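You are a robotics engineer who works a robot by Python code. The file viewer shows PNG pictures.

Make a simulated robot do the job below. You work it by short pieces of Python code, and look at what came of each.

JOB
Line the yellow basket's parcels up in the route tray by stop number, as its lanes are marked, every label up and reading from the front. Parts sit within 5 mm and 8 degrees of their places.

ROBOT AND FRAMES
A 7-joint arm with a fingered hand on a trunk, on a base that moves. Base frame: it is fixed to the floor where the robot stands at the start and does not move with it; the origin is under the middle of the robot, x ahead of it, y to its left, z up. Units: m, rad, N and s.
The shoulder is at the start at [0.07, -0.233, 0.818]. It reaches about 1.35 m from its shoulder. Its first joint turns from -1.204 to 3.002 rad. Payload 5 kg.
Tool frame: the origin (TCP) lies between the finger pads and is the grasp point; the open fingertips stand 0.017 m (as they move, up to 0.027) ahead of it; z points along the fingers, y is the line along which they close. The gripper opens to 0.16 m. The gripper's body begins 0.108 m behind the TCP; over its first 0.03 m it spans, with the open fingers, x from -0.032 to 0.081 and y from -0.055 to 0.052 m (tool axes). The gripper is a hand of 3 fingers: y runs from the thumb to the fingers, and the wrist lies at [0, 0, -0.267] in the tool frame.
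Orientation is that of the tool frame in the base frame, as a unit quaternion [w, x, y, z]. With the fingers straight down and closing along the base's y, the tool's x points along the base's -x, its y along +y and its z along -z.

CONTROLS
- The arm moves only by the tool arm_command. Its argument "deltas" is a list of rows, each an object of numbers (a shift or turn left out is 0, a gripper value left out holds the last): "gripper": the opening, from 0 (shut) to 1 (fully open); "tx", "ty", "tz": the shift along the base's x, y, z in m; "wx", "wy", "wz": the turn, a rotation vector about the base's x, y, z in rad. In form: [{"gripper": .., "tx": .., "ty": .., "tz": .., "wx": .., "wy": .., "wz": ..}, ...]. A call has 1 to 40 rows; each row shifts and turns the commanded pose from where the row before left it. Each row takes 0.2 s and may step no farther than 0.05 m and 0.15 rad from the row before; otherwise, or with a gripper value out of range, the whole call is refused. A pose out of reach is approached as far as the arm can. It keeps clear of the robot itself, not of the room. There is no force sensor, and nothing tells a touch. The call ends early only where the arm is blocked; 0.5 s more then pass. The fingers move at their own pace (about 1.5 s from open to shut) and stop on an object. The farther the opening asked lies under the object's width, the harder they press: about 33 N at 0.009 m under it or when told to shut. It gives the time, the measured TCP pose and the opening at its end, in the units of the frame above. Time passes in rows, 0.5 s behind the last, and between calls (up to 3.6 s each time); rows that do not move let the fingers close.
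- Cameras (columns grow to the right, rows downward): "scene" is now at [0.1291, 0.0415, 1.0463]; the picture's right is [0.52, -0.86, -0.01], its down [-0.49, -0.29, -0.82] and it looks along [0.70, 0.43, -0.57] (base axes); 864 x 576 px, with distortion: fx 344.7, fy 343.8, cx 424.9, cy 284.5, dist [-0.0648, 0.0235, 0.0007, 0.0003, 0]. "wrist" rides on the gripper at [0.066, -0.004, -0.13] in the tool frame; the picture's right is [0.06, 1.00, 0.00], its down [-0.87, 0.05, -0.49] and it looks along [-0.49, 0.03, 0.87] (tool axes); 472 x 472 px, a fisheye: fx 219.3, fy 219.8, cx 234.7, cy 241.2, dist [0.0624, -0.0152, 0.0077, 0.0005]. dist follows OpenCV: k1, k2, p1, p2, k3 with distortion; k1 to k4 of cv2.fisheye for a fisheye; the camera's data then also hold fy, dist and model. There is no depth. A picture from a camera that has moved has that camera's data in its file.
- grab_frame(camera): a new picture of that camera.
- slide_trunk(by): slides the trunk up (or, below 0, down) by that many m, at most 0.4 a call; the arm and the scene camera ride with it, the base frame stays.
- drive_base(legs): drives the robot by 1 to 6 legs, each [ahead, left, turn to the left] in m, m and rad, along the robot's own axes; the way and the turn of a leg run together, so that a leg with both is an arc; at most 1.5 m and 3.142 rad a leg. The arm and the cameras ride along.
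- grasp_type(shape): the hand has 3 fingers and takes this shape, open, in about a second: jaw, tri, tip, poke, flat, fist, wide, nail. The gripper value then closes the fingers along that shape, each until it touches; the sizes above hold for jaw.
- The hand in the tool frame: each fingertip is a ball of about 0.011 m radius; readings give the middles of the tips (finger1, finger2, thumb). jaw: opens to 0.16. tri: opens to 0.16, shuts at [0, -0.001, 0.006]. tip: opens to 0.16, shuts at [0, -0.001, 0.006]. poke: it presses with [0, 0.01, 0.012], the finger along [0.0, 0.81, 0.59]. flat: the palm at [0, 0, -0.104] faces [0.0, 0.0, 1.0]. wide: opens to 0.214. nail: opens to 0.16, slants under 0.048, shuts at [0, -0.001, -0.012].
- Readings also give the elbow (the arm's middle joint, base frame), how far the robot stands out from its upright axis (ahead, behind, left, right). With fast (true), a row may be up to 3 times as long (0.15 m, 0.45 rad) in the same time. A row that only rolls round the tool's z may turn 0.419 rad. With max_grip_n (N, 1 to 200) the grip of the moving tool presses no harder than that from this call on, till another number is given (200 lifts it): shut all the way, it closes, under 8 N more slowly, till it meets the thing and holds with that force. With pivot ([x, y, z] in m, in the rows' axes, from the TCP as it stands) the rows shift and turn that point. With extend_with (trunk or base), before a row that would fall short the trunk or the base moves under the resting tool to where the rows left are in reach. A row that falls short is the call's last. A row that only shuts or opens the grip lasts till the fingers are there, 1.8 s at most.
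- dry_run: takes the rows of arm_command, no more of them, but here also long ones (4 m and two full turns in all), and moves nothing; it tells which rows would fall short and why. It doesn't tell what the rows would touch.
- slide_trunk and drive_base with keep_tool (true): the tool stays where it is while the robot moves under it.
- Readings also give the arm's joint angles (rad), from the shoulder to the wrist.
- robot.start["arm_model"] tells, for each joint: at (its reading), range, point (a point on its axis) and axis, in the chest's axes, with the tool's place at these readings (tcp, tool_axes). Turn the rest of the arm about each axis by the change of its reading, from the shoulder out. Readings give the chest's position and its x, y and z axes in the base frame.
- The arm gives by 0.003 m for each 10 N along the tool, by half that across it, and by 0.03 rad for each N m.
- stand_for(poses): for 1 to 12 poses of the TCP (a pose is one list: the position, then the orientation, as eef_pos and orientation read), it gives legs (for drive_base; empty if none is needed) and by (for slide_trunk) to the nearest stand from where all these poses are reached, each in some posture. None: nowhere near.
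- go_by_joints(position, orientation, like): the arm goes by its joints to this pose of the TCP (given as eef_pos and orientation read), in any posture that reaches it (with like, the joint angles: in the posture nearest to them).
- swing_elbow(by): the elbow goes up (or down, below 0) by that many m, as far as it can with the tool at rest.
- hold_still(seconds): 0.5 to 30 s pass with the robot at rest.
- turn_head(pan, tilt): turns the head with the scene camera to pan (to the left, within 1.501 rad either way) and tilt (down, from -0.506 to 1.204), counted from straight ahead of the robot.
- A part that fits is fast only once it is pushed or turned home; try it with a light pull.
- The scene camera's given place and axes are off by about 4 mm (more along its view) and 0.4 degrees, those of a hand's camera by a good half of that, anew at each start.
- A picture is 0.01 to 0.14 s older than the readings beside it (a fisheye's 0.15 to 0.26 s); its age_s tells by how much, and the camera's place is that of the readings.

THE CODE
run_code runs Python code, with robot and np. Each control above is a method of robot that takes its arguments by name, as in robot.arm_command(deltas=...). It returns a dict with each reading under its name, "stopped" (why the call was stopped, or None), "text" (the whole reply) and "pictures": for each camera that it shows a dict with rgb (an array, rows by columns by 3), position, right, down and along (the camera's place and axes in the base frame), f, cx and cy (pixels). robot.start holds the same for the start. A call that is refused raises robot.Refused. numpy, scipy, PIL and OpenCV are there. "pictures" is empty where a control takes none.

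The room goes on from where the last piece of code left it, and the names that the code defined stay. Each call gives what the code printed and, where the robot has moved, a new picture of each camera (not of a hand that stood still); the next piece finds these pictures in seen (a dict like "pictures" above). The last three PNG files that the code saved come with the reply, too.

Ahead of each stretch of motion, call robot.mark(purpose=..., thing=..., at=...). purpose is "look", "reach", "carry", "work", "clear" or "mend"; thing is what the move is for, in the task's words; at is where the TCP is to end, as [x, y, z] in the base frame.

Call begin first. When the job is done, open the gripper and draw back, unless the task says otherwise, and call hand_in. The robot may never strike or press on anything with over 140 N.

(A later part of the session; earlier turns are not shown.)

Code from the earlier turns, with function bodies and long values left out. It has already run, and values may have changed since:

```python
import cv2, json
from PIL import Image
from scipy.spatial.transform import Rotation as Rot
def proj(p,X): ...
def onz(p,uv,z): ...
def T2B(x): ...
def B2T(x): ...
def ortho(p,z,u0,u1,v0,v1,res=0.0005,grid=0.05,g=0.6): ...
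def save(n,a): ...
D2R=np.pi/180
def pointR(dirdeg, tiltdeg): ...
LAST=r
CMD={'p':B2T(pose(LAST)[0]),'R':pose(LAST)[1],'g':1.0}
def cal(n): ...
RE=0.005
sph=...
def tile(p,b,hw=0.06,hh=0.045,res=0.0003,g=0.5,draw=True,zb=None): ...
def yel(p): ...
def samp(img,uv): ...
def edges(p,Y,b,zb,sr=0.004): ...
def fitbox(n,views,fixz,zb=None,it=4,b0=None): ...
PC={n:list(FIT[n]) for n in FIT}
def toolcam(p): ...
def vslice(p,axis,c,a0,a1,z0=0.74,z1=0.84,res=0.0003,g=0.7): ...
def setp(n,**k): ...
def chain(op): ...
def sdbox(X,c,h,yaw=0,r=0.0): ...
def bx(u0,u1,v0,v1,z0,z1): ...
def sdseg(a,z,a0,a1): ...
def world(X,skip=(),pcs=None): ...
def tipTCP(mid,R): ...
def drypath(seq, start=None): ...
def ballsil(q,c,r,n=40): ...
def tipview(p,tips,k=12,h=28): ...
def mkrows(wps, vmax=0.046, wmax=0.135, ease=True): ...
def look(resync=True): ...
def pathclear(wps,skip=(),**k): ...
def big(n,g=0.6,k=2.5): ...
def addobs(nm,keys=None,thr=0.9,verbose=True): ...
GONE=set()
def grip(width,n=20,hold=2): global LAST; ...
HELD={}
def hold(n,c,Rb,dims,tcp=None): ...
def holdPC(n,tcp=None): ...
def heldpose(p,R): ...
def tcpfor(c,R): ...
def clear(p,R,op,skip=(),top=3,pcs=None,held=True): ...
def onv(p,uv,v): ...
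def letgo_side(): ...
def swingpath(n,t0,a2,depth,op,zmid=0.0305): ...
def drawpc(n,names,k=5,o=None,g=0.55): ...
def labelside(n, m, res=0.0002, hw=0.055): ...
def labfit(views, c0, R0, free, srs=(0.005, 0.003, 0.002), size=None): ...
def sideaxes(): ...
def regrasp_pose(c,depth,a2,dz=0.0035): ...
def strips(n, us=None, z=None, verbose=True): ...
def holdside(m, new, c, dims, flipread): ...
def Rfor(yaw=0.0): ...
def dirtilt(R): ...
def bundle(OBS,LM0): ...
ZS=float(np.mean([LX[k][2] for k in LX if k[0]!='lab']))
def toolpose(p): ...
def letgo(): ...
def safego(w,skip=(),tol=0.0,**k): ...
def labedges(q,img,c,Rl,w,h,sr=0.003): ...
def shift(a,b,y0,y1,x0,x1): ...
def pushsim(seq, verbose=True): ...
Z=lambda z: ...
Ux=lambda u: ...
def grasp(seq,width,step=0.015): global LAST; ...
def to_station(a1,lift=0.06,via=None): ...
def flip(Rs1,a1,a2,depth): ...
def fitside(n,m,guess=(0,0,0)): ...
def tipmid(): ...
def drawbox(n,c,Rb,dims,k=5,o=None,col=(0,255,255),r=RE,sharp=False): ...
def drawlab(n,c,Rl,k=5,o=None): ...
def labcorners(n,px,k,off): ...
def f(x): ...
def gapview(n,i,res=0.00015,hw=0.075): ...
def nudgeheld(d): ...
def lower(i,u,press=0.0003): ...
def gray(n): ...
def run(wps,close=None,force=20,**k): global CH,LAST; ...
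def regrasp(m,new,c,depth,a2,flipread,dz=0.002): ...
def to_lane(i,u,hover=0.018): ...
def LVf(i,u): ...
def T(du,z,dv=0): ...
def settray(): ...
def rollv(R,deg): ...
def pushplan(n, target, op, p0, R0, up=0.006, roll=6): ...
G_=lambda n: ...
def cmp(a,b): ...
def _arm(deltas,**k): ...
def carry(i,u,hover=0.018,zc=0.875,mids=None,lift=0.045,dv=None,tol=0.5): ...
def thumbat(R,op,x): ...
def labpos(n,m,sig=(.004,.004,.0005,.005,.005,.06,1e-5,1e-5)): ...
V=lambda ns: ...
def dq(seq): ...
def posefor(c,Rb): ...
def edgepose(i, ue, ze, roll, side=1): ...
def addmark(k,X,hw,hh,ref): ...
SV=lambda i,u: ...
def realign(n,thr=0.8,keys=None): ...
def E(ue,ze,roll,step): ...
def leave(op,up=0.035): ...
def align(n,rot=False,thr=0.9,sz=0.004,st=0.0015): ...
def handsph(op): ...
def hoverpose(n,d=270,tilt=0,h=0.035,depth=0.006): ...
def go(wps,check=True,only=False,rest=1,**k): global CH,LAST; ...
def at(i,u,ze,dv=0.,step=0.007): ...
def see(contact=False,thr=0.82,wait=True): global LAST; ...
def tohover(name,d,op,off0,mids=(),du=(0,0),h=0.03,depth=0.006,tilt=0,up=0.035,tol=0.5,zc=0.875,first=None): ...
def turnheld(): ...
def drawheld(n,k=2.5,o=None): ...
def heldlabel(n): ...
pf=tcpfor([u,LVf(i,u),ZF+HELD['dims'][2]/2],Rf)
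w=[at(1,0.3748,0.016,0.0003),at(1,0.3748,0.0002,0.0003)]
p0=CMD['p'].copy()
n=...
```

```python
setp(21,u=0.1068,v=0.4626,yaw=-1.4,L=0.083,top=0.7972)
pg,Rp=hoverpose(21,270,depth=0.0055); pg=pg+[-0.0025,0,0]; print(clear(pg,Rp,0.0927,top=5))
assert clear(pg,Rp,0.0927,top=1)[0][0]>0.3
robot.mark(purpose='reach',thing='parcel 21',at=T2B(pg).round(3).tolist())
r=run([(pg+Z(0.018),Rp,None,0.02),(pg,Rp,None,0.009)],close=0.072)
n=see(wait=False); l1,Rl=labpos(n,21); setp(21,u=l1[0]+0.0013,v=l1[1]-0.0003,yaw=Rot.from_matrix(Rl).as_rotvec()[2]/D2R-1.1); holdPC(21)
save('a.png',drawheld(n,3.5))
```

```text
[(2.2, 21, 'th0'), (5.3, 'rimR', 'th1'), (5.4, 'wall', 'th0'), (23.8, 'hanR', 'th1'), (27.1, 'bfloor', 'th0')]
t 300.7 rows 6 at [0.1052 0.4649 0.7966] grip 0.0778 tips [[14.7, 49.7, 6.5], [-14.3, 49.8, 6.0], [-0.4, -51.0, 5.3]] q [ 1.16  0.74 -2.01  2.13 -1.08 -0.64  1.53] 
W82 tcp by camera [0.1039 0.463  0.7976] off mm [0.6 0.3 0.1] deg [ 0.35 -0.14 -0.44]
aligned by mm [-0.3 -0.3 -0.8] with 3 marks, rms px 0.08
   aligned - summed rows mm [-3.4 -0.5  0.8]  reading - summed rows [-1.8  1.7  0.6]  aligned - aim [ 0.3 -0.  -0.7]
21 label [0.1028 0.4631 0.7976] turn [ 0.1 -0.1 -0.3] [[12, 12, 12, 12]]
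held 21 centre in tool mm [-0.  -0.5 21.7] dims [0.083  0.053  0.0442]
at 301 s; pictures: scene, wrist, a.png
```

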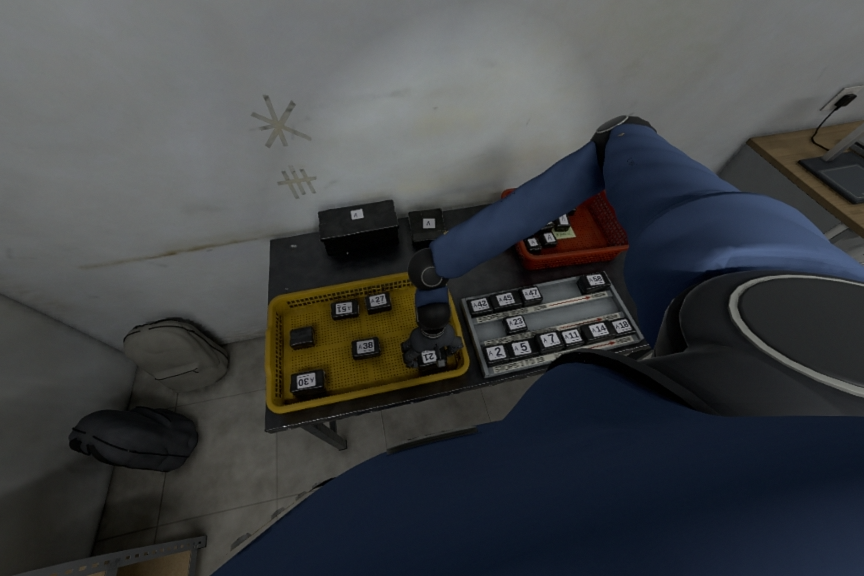

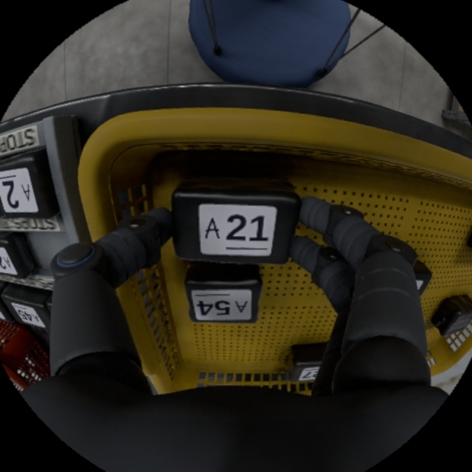

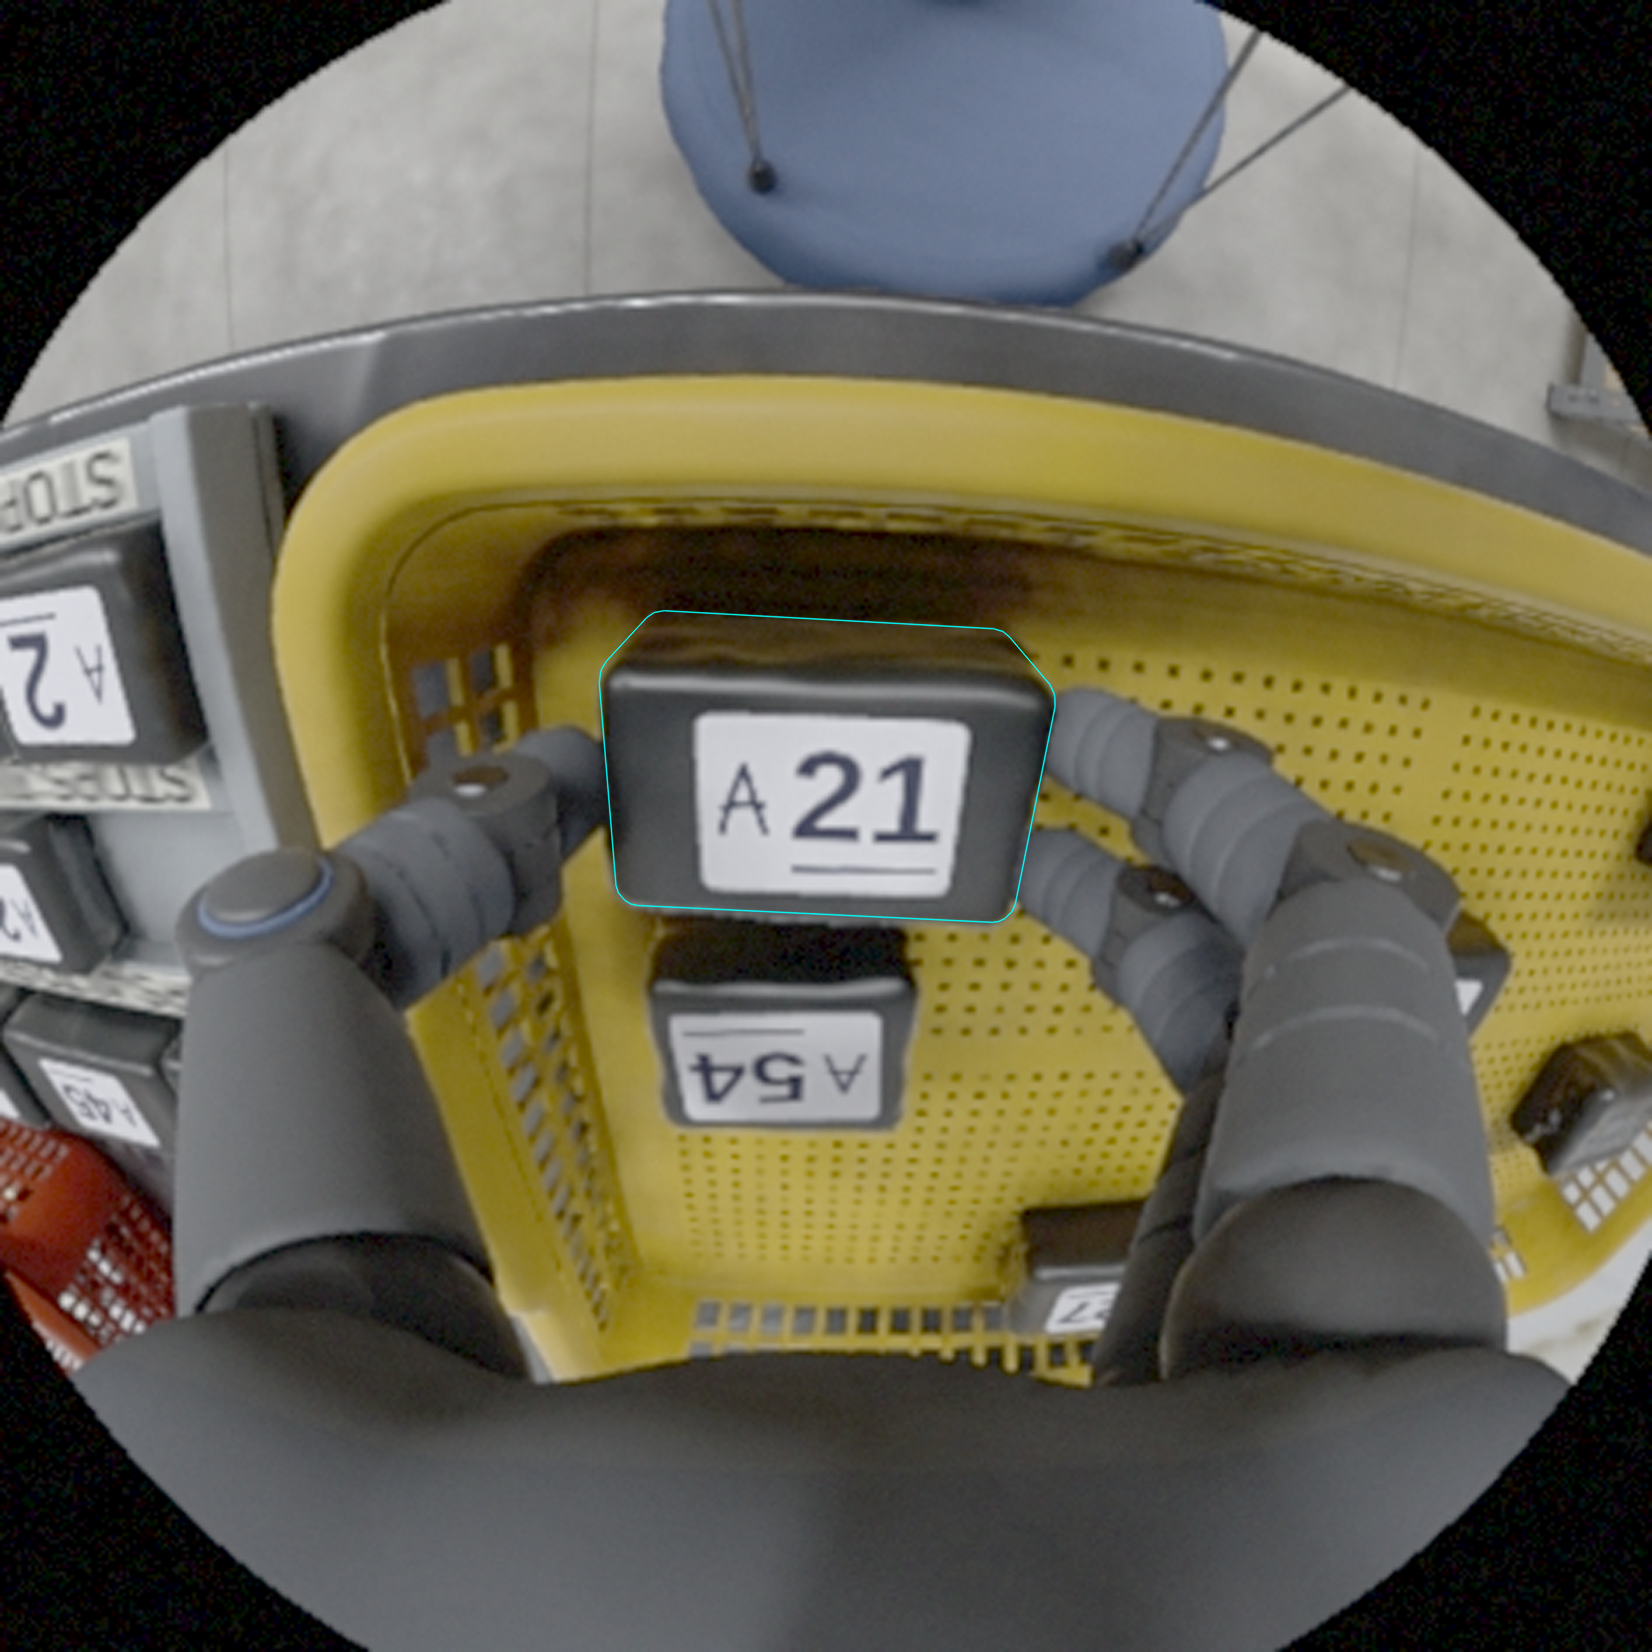

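```python
GONE.add(('lab',21)); turnheld()
ph,Rh=edgepose(1,0.3398,0.039,-3); p0=CMD['p'].copy(); R0=CMD['R']; print(ph,dirtilt(Rh))
w=[(p0+[-0.002,0,0.05],R0,None,0.028),(p0+[0.005,0.004,0.085],pointR(290,0),None),((0.2,0.485,0.89),pointR(365,0),None),(ph+[-0.008,-0.003,0.04],rollv(pointR(438,0),-2),None),(ph+Z(0.016),Rh,None,0.03),(ph,Rh,None,0.015)]
robot.mark(purpose='carry',thing='parcel 21',at=T2B(ph-Z(0.033)).round(3).tolist())
safego(w); n=see(); heldlabel(n); labpos(n,23)
save('a.png',drawpc(n,[23,42,2],k=3.5,o=drawheld(n,3.5)))
def gapview2(n,i,res=0.00015,hw=0.11):
    c,Rb=heldpose(*toolpose(n)); u0,v1=c[0]-hw,LVf(i,c[0])+0.07
    o=ortho(cal(n),ZS,u0,c[0]+hw,v1-0.14,v1,res=res,grid=0.01,g=0.55); q=cal(n); dims=HELD['dims']
    f=lambda P:(lambda X:(np.c_[(X[:,0]-u0)/res,(v1-X[:,1])/res]*16).astype(np.int32))(B2T(onz(q,proj(q,T2B(P)),ZS)))
    C=np.array([[a,b,e] for a in(-1,1) for b in(-1,1) for e in(-1,1)]); P=c+((C*(dims/2-RE))[:,None]+RE*sph[None]).reshape(-1,3)@Rb.T
    cv2.polylines(o,[cv2.convexHull(f(P))],True,(0,255,255),1,cv2.LINE_AA,4)
    for s in(-1,1): cv2.polylines(o,[f(np.array([[u,LVf(i,u)+s*0.0307,ZS] for u in(u0,u0+2*hw)]))],False,(255,0,255),1,cv2.LINE_AA,4)
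    print('held centre',c.round(4),'off lane middle mm',round((c[1]-LVf(i,c[0]))*1000,1),'bottom over divider mm',round((c[2]-dims[2]/2-ZS)*1000,1)); return o
save('b.png',gapview2(n,1))
```

```text
[0.2966 0.5094 0.8401] (np.float64(89.2), np.float64(-0.3))
clear ([(11.4, 'endL', 'held', 28), (12.5, 'bfloor', 'held', 0), (12.6, 23, 'held', 28), (15.5, 'table', 'held', 0)], 29)
t 307.0 rows 30 at [0.2982 0.5095 0.8411] err mm [1.6 0.1 1. ] deg [-0.1  0.1  0.2] grip 0.0778 q [ 1.33  1.11 -2.13  2.15 -0.99 -0.51 -1.99] elbow [0.64 0.48 1.43] 
W83 tcp by camera [0.2982 0.5083 0.8404] off mm [ 1.6 -1.1  0.2] deg [0.01 0.23 0.11]
aligned by mm [ 1.4  2.2 -0.6] with 6 marks, rms px 0.14
   aligned - summed rows mm [-0.4  0.6  0.5]  reading - summed rows [-1.7 -0.6  1.9]  aligned - aim [ 3.   1.1 -0.3]
label at [0.3004 0.5097 0.8399] off model mm [ 1.3 -0.6 -0.3] turn deg [-0.2 -2.4  0.7] [[10, 12, 12, 11]]
23 label [0.3752 0.5102 0.7901] turn [0. 0. 2.] [[5, 0, 12, 2]]
held centre [0.3001 0.5104 0.8181] off lane middle mm 1.2 bottom over divider mm 23.4
at 308 s; pictures: scene, wrist, a.png, b.png
```

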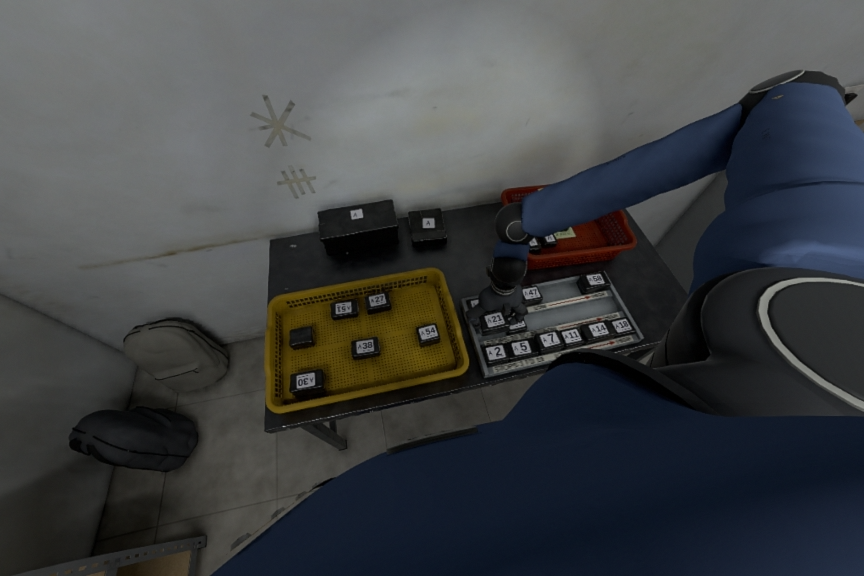

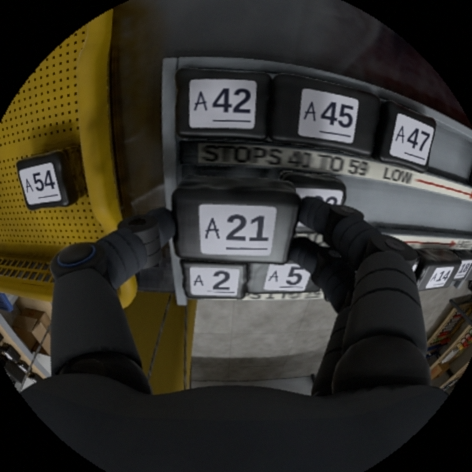

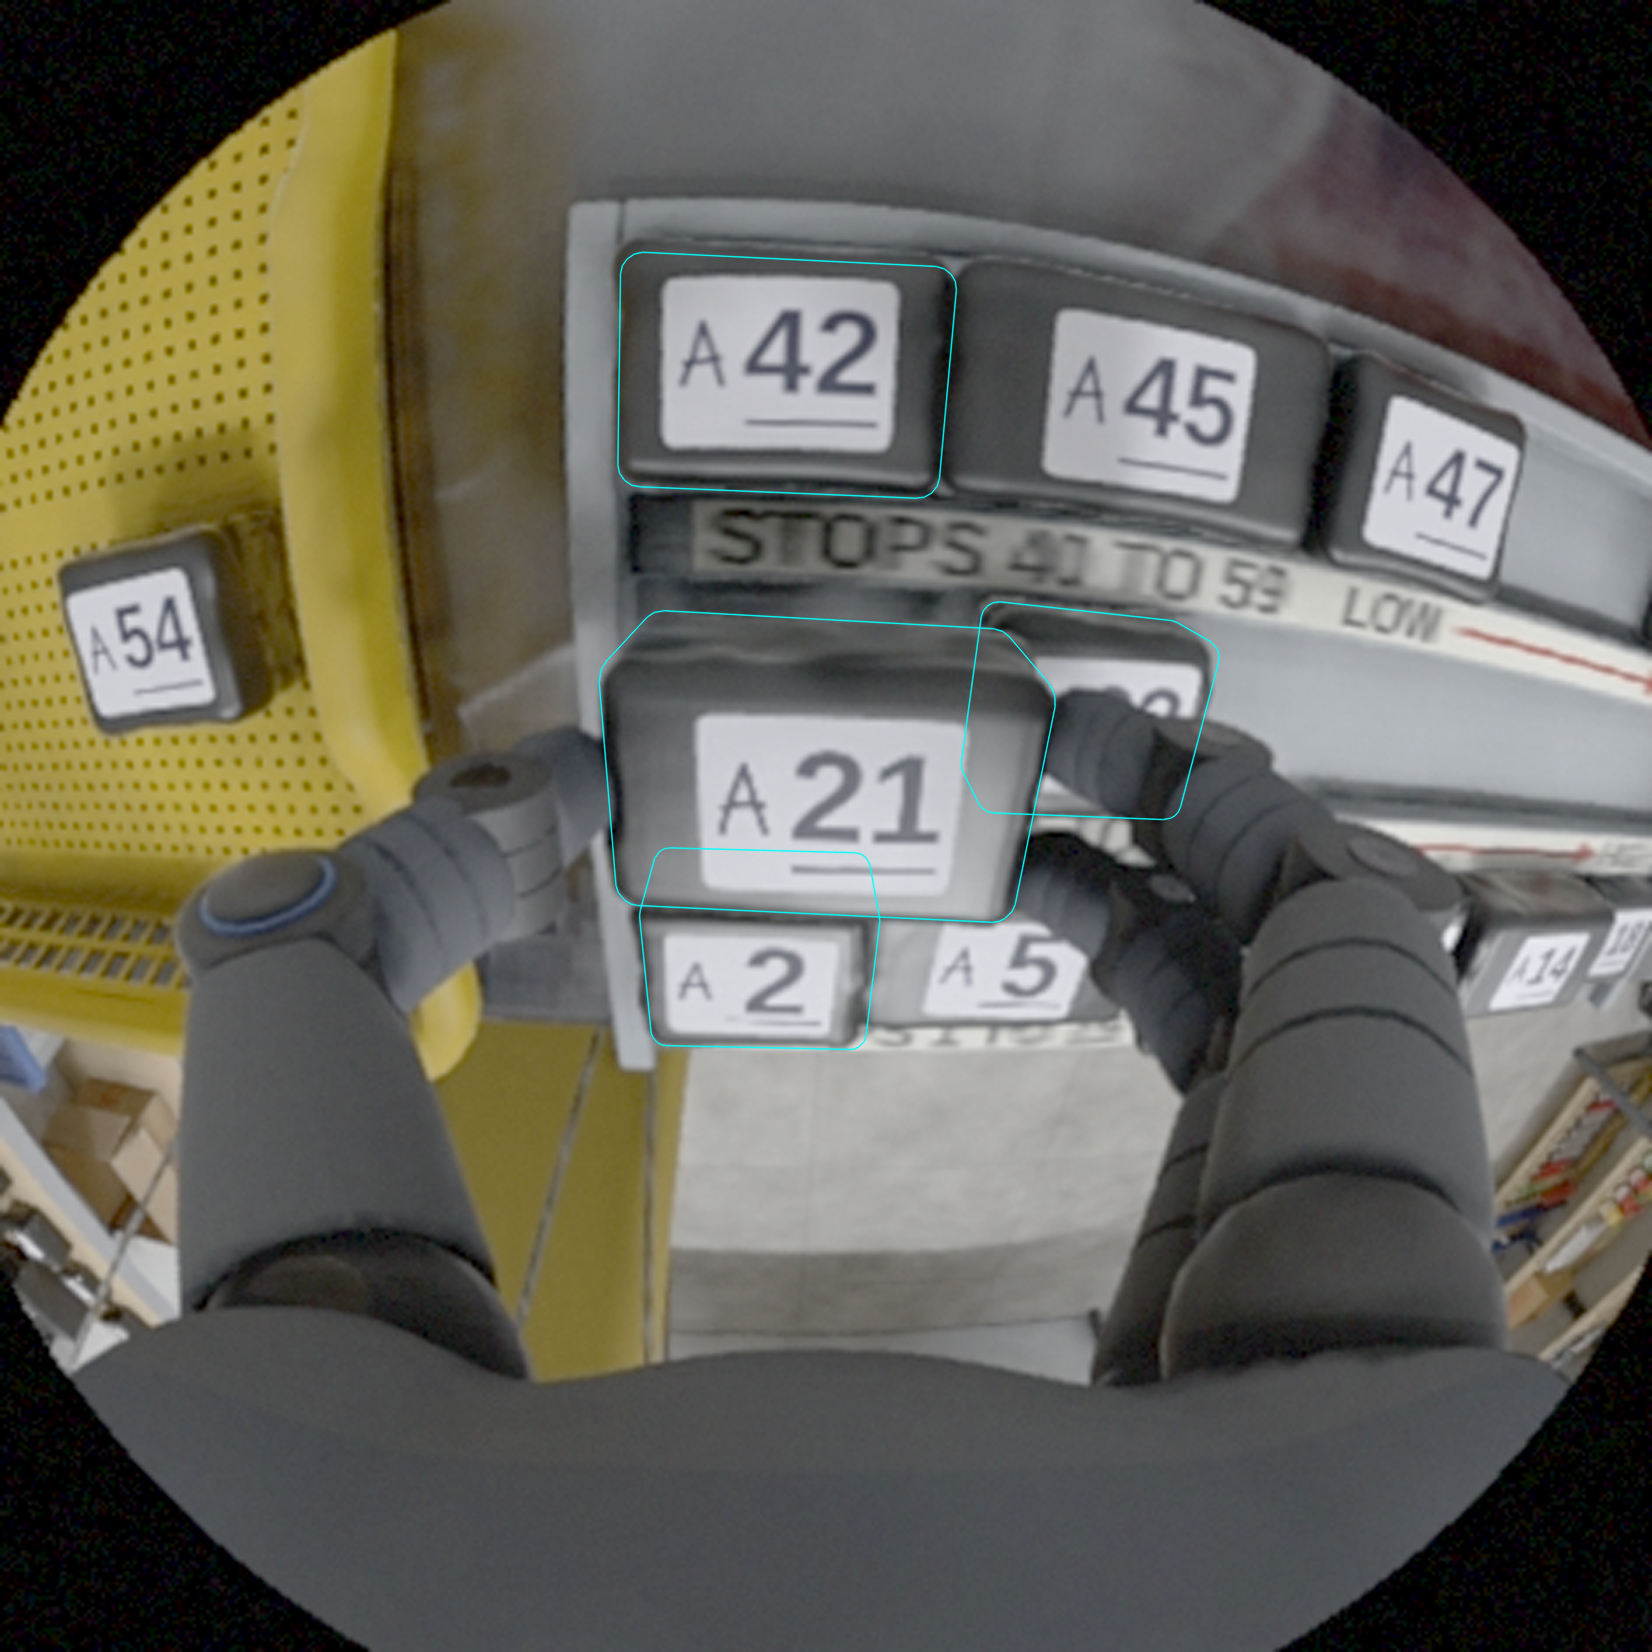

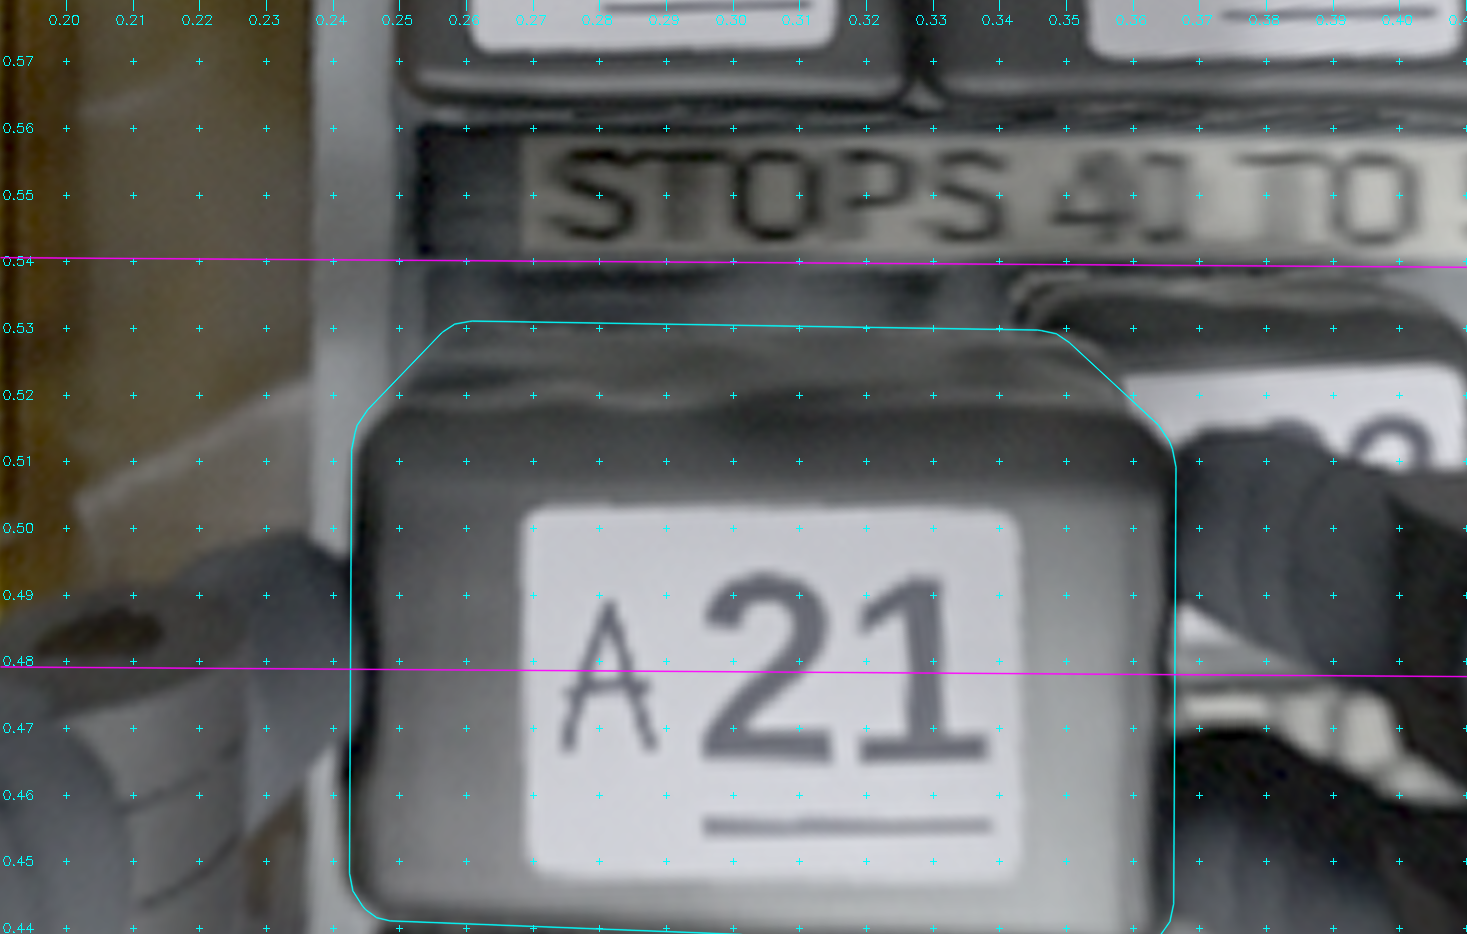

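```python
def E(i,ue,ze,roll,step,dv=0.,side=1): p,R=edgepose(i,ue,ze,roll,side); return (p+[0,dv,0],R,None,step)
w=[E(1,0.3411,0.034,-3,0.006,0.001),E(1,0.3411,0.02,-3,0.008,0.001),E(1,0.3408,0.0051,-3,0.006,0.001)]
print(pathclear(w,ease=False)); print(clear(w[-1][0],w[-1][1],0.088,held=False))
run(w); n=see(contact=True); heldlabel(n); print(LAST['fingertips'])
save('b.png',gapview2(n,1))
```

```text
([(0.1, 'div3', 'held', 4), (0.9, 'trayfloor', 'held', 5), (2.1, 'endL', 'th0', 5), (2.5, 23, 'f10', 5)], 6)
[(1.7, 'endL', 'th0'), (2.3, 23, 'f10'), (13.1, 'hanR', 'th1')]
t 309.1 rows 6 at [0.2962 0.508  0.8075] grip 0.0778 tips [[14.7, 49.7, 6.5], [-14.3, 49.8, 6.0], [-0.4, -51.0, 5.3]] q [ 1.28  1.08 -2.13  2.1  -0.95 -0.53 -2.02] 
W84 tcp by camera [0.2967 0.5076 0.8068] off mm [-0.9 -2.8  0.6] deg [-0.15 -0.26  0.06]
aligned by mm [ 1.5  2.2 -0.1] with 3 marks, rms px 0.11
   aligned - summed rows mm [0.2 0.  1. ]  reading - summed rows [-1.9 -1.7  2. ]  aligned - aim [ 0.6 -0.6  0.5]
label at [0.299  0.509  0.8068] off model mm [ 1.4 -0.6 -0.3] turn deg [-0.3 -2.8  0.7] [[10, 12, 12, 10]]
[[0.0147, 0.0497, 0.0065], [-0.0143, 0.0498, 0.006], [-0.0004, -0.051, 0.0053]]
held centre [0.2989 0.5096 0.785 ] off lane middle mm 0.4 bottom over divider mm -9.6
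at 310 s; pictures: scene, wrist, b.png
```

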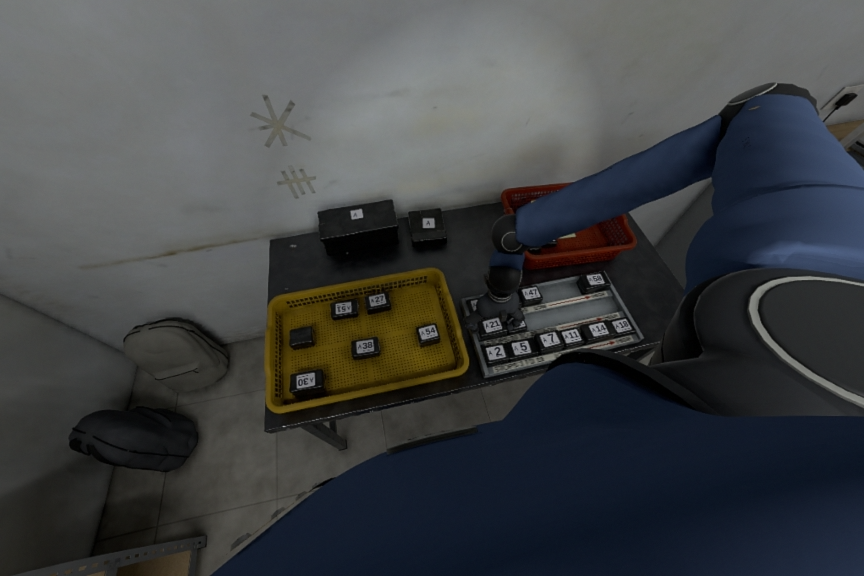

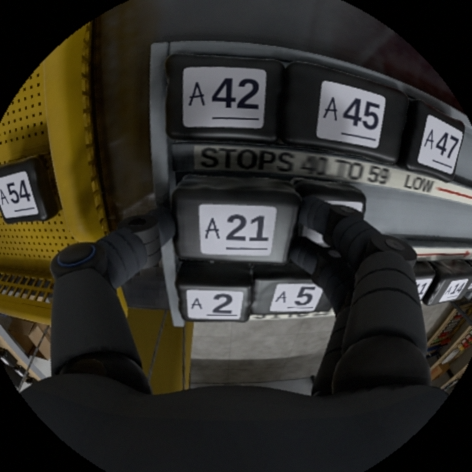

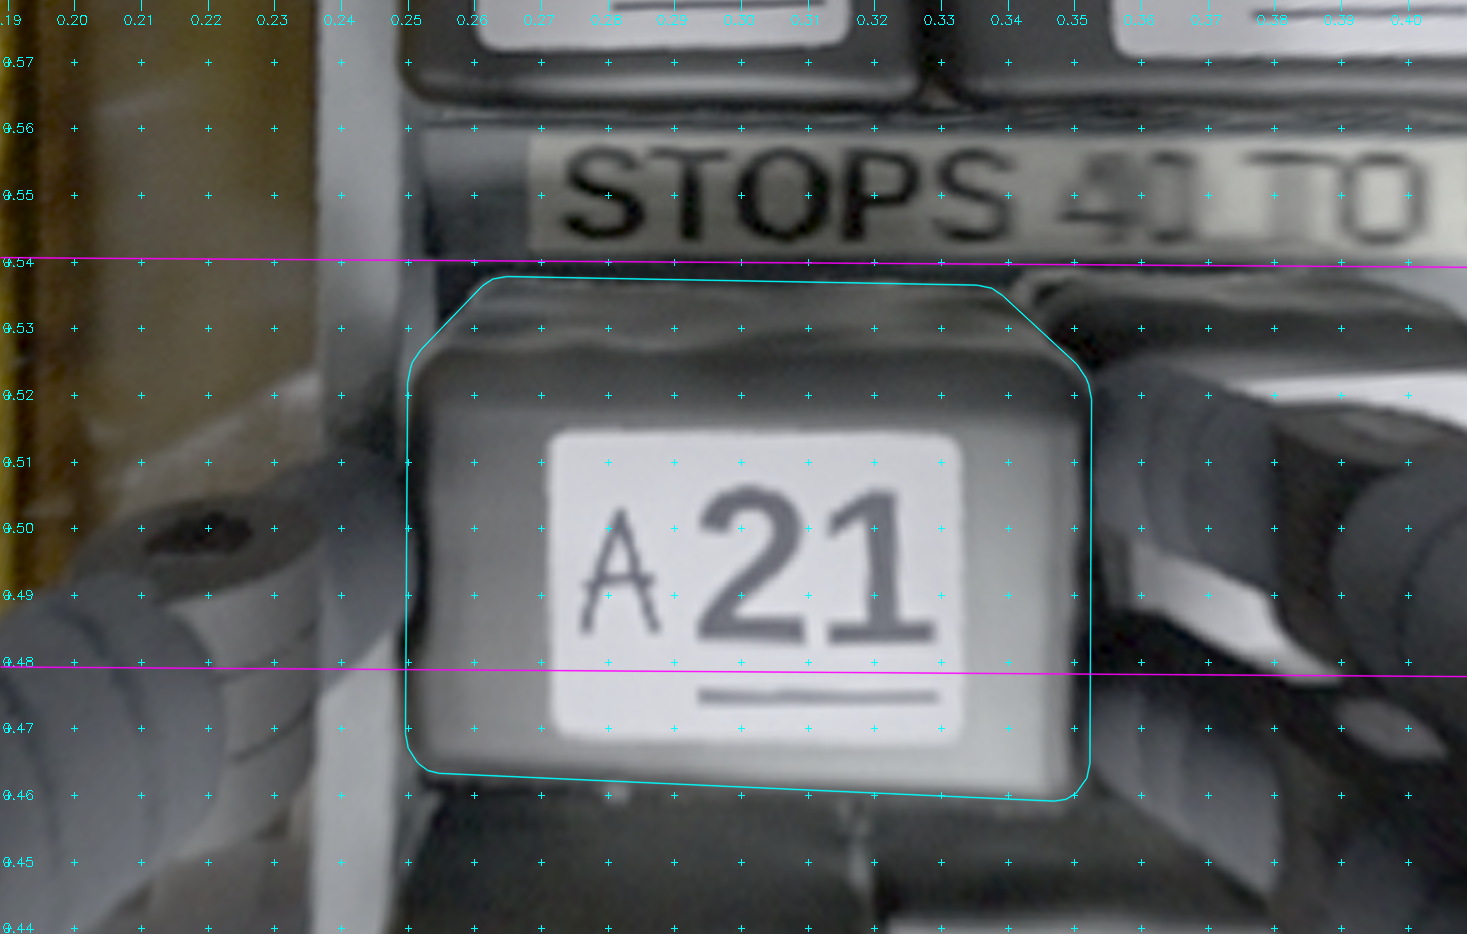

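```python
print(clear(CMD['p'],CMD['R'],0.089,held=False))
leave(0.089); setp(21,u=0.2995,v=0.5095); print(PC[21])
pg,Rp=hoverpose(27,450); 
for op in (0.089,0.091,0.095): print(op,clear(pg,Rp,op,skip=(27,)))
n=tohover(27,450,0.091,np.array([-0.002,0,0.0005]),h=0.036)
Image.fromarray(drawpc(n,[27,51,38],k=2.5)).save('a.png')
labpos(n,27)
```

```text
[(1.7, 'endL', 'th0'), (2.4, 23, 'f10'), (12.9, 'hanR', 'th1')]
t 310.6 grip 0.088 tips [[0.0151, 0.0553, 0.0059], [-0.0146, 0.0558, 0.0066], [-0.0002, -0.0556, 0.0057]] 
[0.2995, 0.5095, np.float64(-0.38052147615533755), np.float64(0.083), np.float64(0.053), np.float64(0.8037)]
0.089 [(-2.5, 51, 'th0'), (17.1, 'wall', 'f10'), (18.0, 'bfloor', 'th0')]
0.091 [(-3.4, 51, 'th0'), (17.1, 'wall', 'f10'), (18.0, 'bfloor', 'th0')]
0.095 [(-5.2, 51, 'th0'), (17.0, 'wall', 'f10'), (18.0, 'bfloor', 'th0')]
clear ([(4.3, 21, 'f20', 0), (10.4, 'endL', 'th0', 0), (11.1, 23, 'f10', 0), (15.6, 'hanR', 'th1', 0)], 14)
t 313.8 rows 15 at [-0.0131  0.6786  0.8246] err mm [-0.9  0.   0.2] deg [-0.3 -0.2  0.3] grip 0.0899 q [ 1.34  0.52 -1.97  1.72 -1.09 -0.27 -1.79] elbow [0.36 0.64 1.39] 
W85 tcp by camera [-0.0151  0.6779  0.8249] off mm [-1.3 -0.2  0.4] deg [-0.29 -0.26  0.13]
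aligned by mm [ 2.5  1.3 -0.5] with 3 marks, rms px 0.32
   aligned - summed rows mm [-0.8  1.1  0.4]  reading - summed rows [-1.4  0.7  0.7]  aligned - aim [ 1.2  1.1 -0.1]
27 label [-0.0151  0.6782  0.7891] turn [-0.   0.   1.6] [[12, 12, 12, 12]]
at 314 s; pictures: scene, wrist, a.png
```

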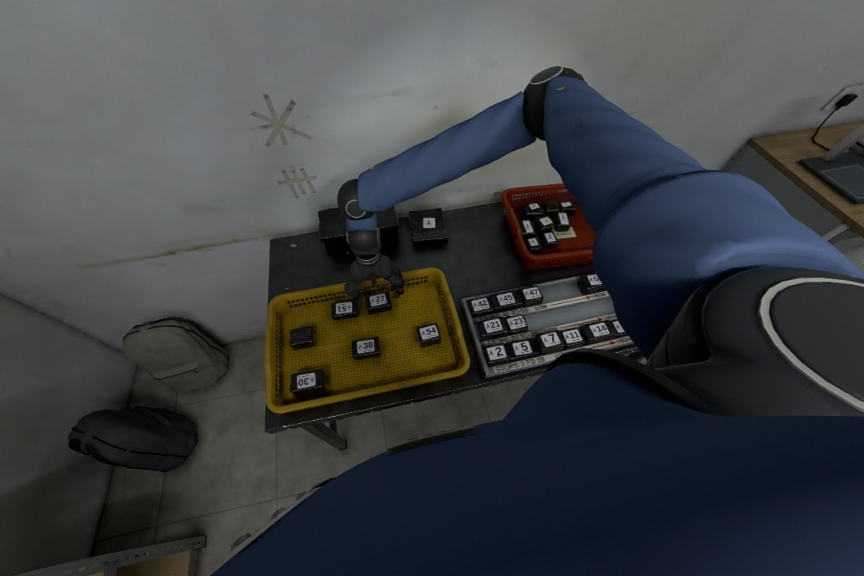

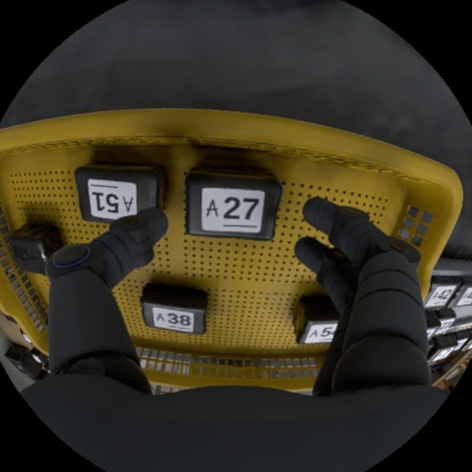

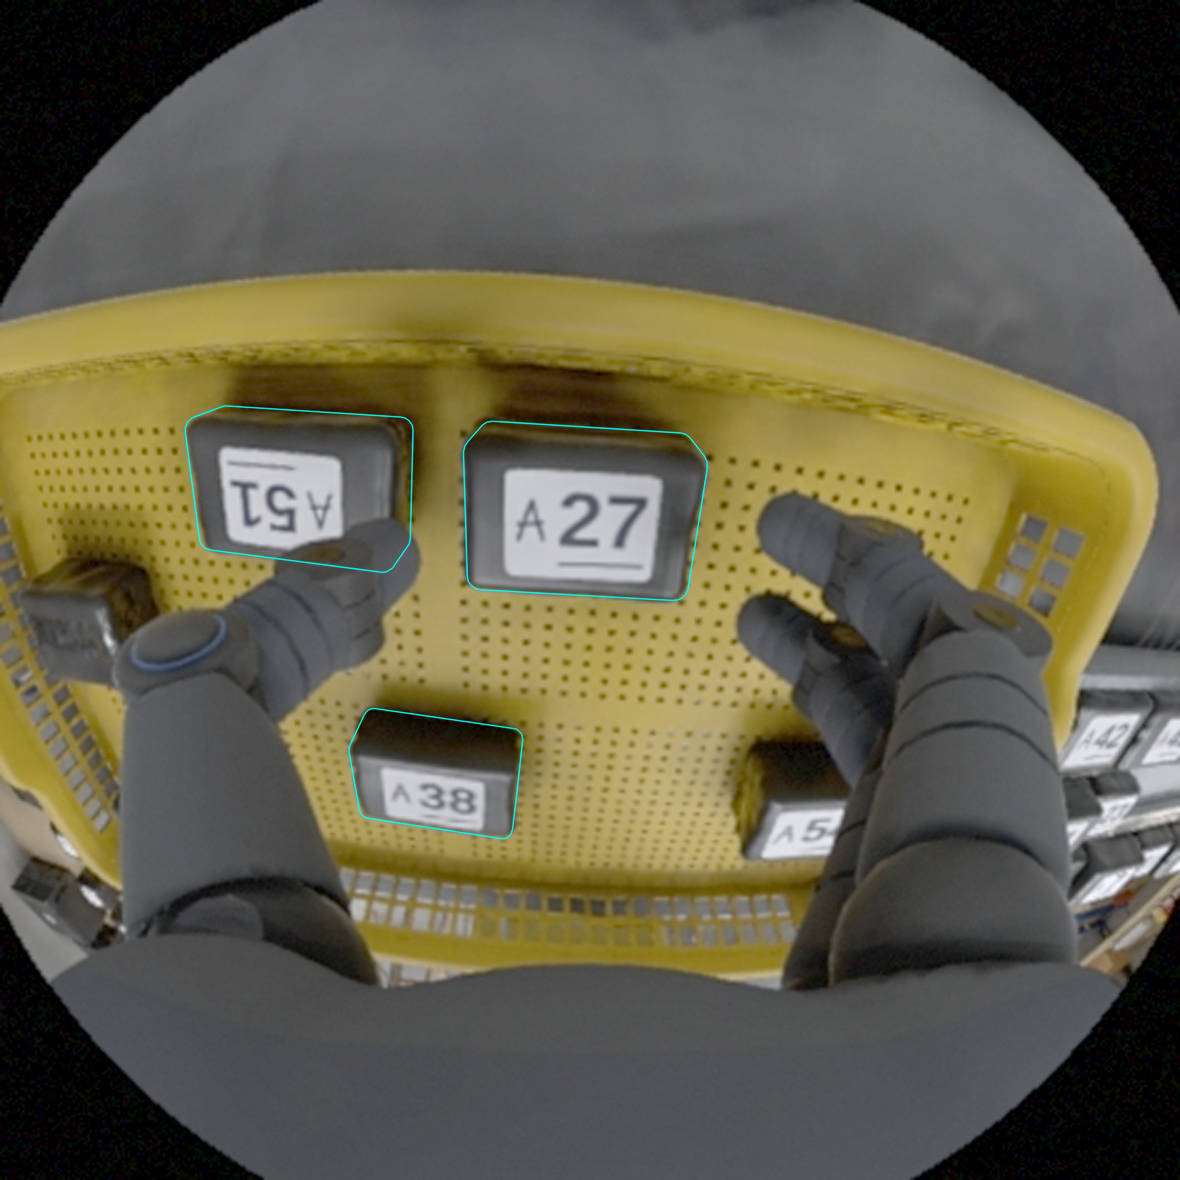

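```python
setp(27,u=-0.0151,v=0.6782,yaw=1.6)
labpos(n,51)
pg,Rp=hoverpose(27,450,depth=0.0055)
for op,du in ((0.085,0.001),(0.085,0.002),(0.087,0.003),(0.084,0.0015)): print(op,du,clear(pg+Ux(du),Rp,op,top=3))
```

```text
51 label [-0.1216  0.678   0.7817] turn [ 0.1 -0.2 -4.2] [[10, 12, 12, 7]]
0.085 0.001 [(0.2, 51, 'th0'), (2.9, 27, 'th0'), (17.0, 'wall', 'f10')]
0.085 0.002 [(1.1, 51, 'th0'), (1.9, 27, 'th0'), (17.0, 'wall', 'f10')]
0.087 0.003 [(1.1, 51, 'th0'), (1.9, 27, 'th0'), (17.0, 'wall', 'f10')]
0.084 0.0015 [(1.1, 51, 'th0'), (1.9, 27, 'th0'), (17.1, 'wall', 'f10')]
at 314 s; pictures: none, as the robot has not moved
```

```python
setp(51,u=-0.1216,v=0.678,yaw=-4.2)
pg=pg+Ux(0.0015)
robot.mark(purpose='reach',thing='parcel 27',at=T2B(pg).round(3).tolist())
r=run([(pg+Z(0.014),Rp,0.085,0.014),(pg,Rp,None,0.007)],close=0.066)
GONE.add(('lab',27)); n=see(wait=False,contact=True); c,Rl=labpos(n,27)
Image.fromarray(drawpc(n,[27,51],k=2.5)).save('a.png')
```

```text
t 316.8 rows 7 at [-0.0141  0.6784  0.7897] grip 0.0718 tips [[15.3, 46.7, 5.8], [-14.6, 47.6, 6.2], [-0.2, -47.8, 5.1]] q [ 1.3   0.51 -1.98  1.67 -1.04 -0.3  -1.83] 
W86 tcp by camera [-0.0146  0.6762  0.7884] off mm [-2.  -2.  -0.5] deg [0.29 0.22 0.02]
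aligned by mm [1.4 1.7 0.3] with 2 marks, rms px 0.09
   aligned - summed rows mm [-1.4  0.8  0.2]  reading - summed rows [-2.4  1.3  1.2]  aligned - aim [-0.6 -0.3 -0.2]
27 label [-0.0135  0.6775  0.7888] turn [0.1 0.  1.9] [[12, 12, 12, 12]]
at 317 s; pictures: scene, wrist, a.png
```

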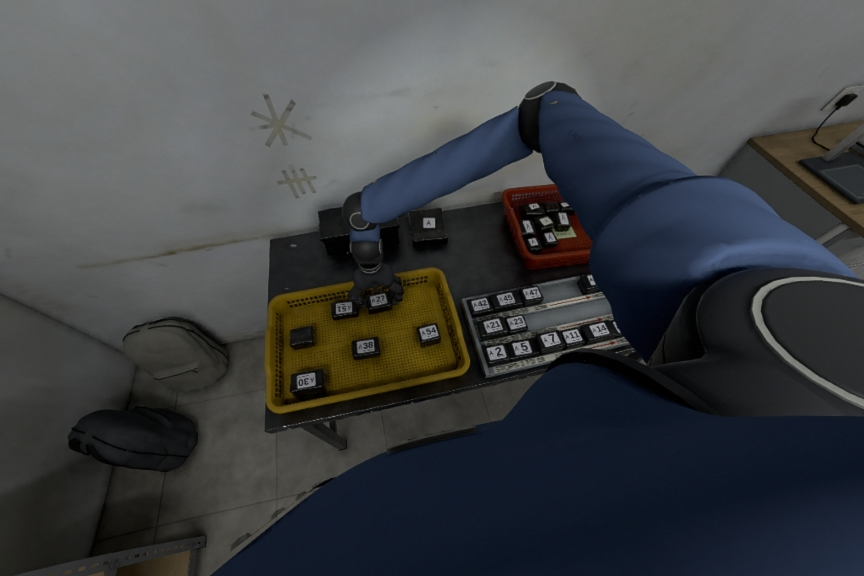

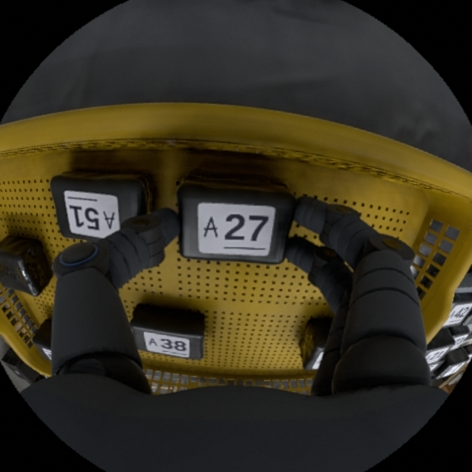

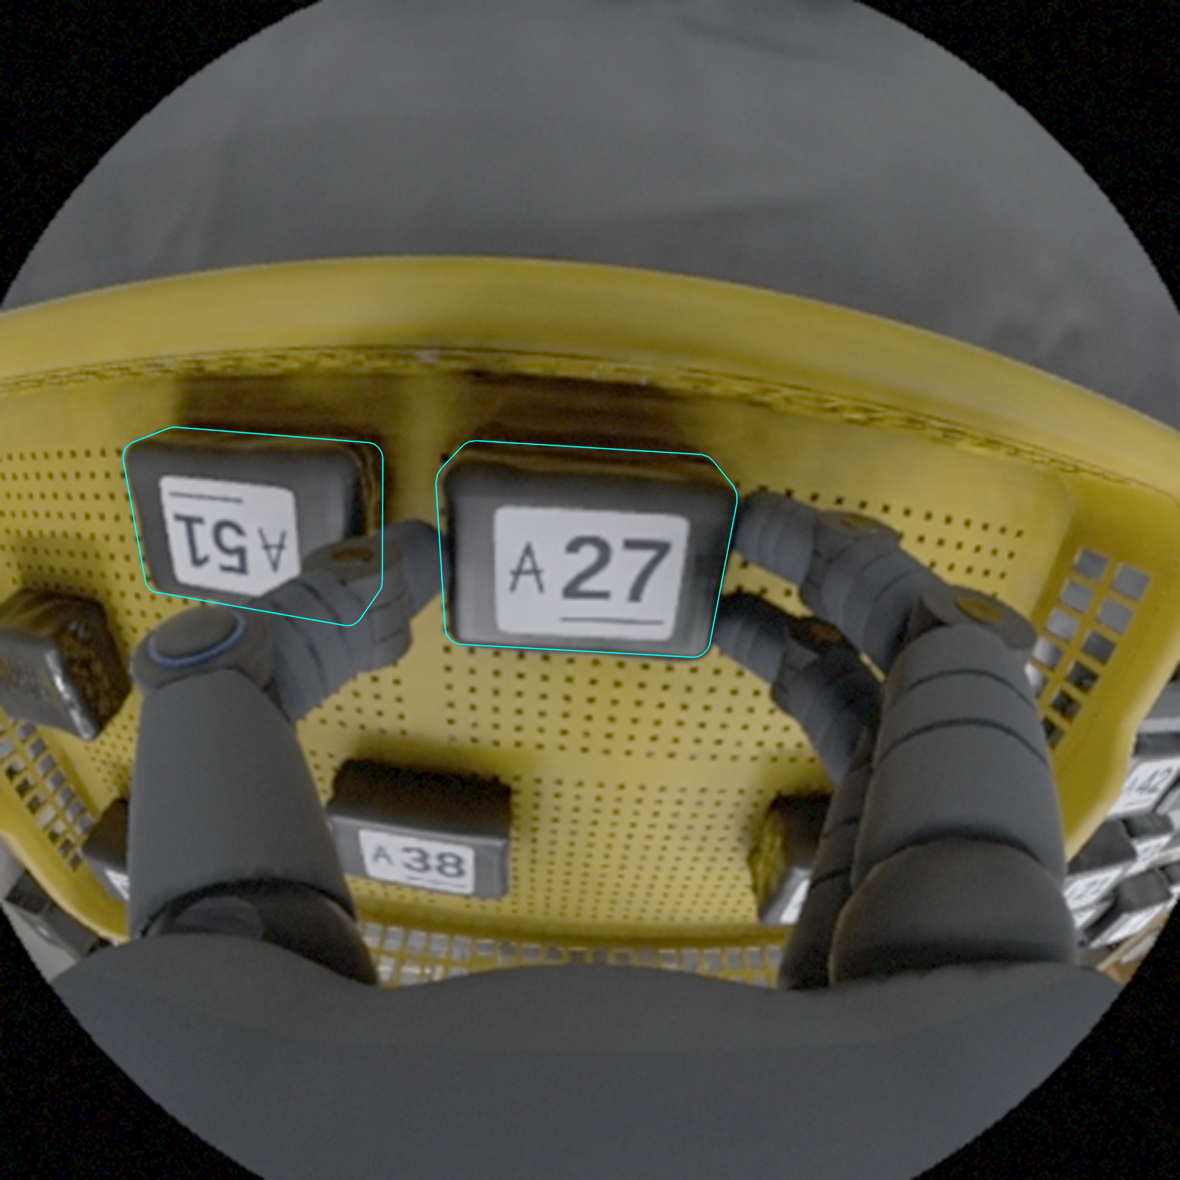

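```python
setp(27,u=c[0],v=c[1],yaw=1.9); holdPC(27)
for u in (0.470,0.4725,0.475):
    p,R,_,_=at(1,u,0); print(u,clear(p,R,0.084,held=False))
n=carry(1,0.4725,hover=0.018)
heldlabel(n)
Image.fromarray(gapview2(n,1)).save('a.png'); Image.fromarray(drawpc(n,[21,23,47],k=2.5,o=drawheld(n))).save('b.png')
```

```text
held 27 centre in tool mm [-0.7 -0.9 18.1] dims [0.0768 0.053  0.0356]
0.47 [(-1.0, 23, 'th0'), (10.9, 'div3', 'f10'), (11.0, 'div2', 'f20')]
0.4725 [(1.3, 23, 'th0'), (10.9, 'div3', 'f10'), (11.0, 'div2', 'f20')]
0.475 [(3.6, 23, 'th0'), (10.9, 'div3', 'f10'), (11.0, 'div2', 'f20')]
end pose (np.float64(89.3), np.float64(-0.0)) [0.4734 0.5087 0.7954] fingers there: [(3.1, 23, 'th0'), (10.9, 'div3', 'f10'), (11.0, 'div2', 'f20')]
clear ([(6.5, 'div3', 'held', 16), (6.6, 'div2', 'held', 16), (11.3, 'bfloor', 'held', 0), (12.8, 'wall', 'held', 0)], 17)
t 320.9 rows 18 at [0.4732 0.5065 0.8143] err mm [-0.2 -2.2  0.9] deg [ 0.3  0.1 -0.1] grip 0.0718 q [ 1.3   1.42 -2.15  2.01 -0.78 -0.38 -2.48] elbow [0.73 0.33 1.47] 
W87 tcp by camera [0.4713 0.5073 0.8144] off mm [-2.1 -1.4  0.9] deg [ 0.38  0.11 -0.11]
aligned by mm [0.3 0.9 0.5] with 3 marks, rms px 0.1
   aligned - summed rows mm [-2.7  0.6  1.8]  reading - summed rows [-1.3 -0.7  1.4]  aligned - aim [-1.8 -0.5  1.4]
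label at [0.4711 0.508  0.8146] off model mm [0.4 0.4 0. ] turn deg [ 0.3  0.3 -0.7] [[12, 12, 12, 12]]
held centre [0.4706 0.5077 0.7968] off lane middle mm -0.4 bottom over divider mm 6.4
at 321 s; pictures: scene, wrist, a.png, b.png
```

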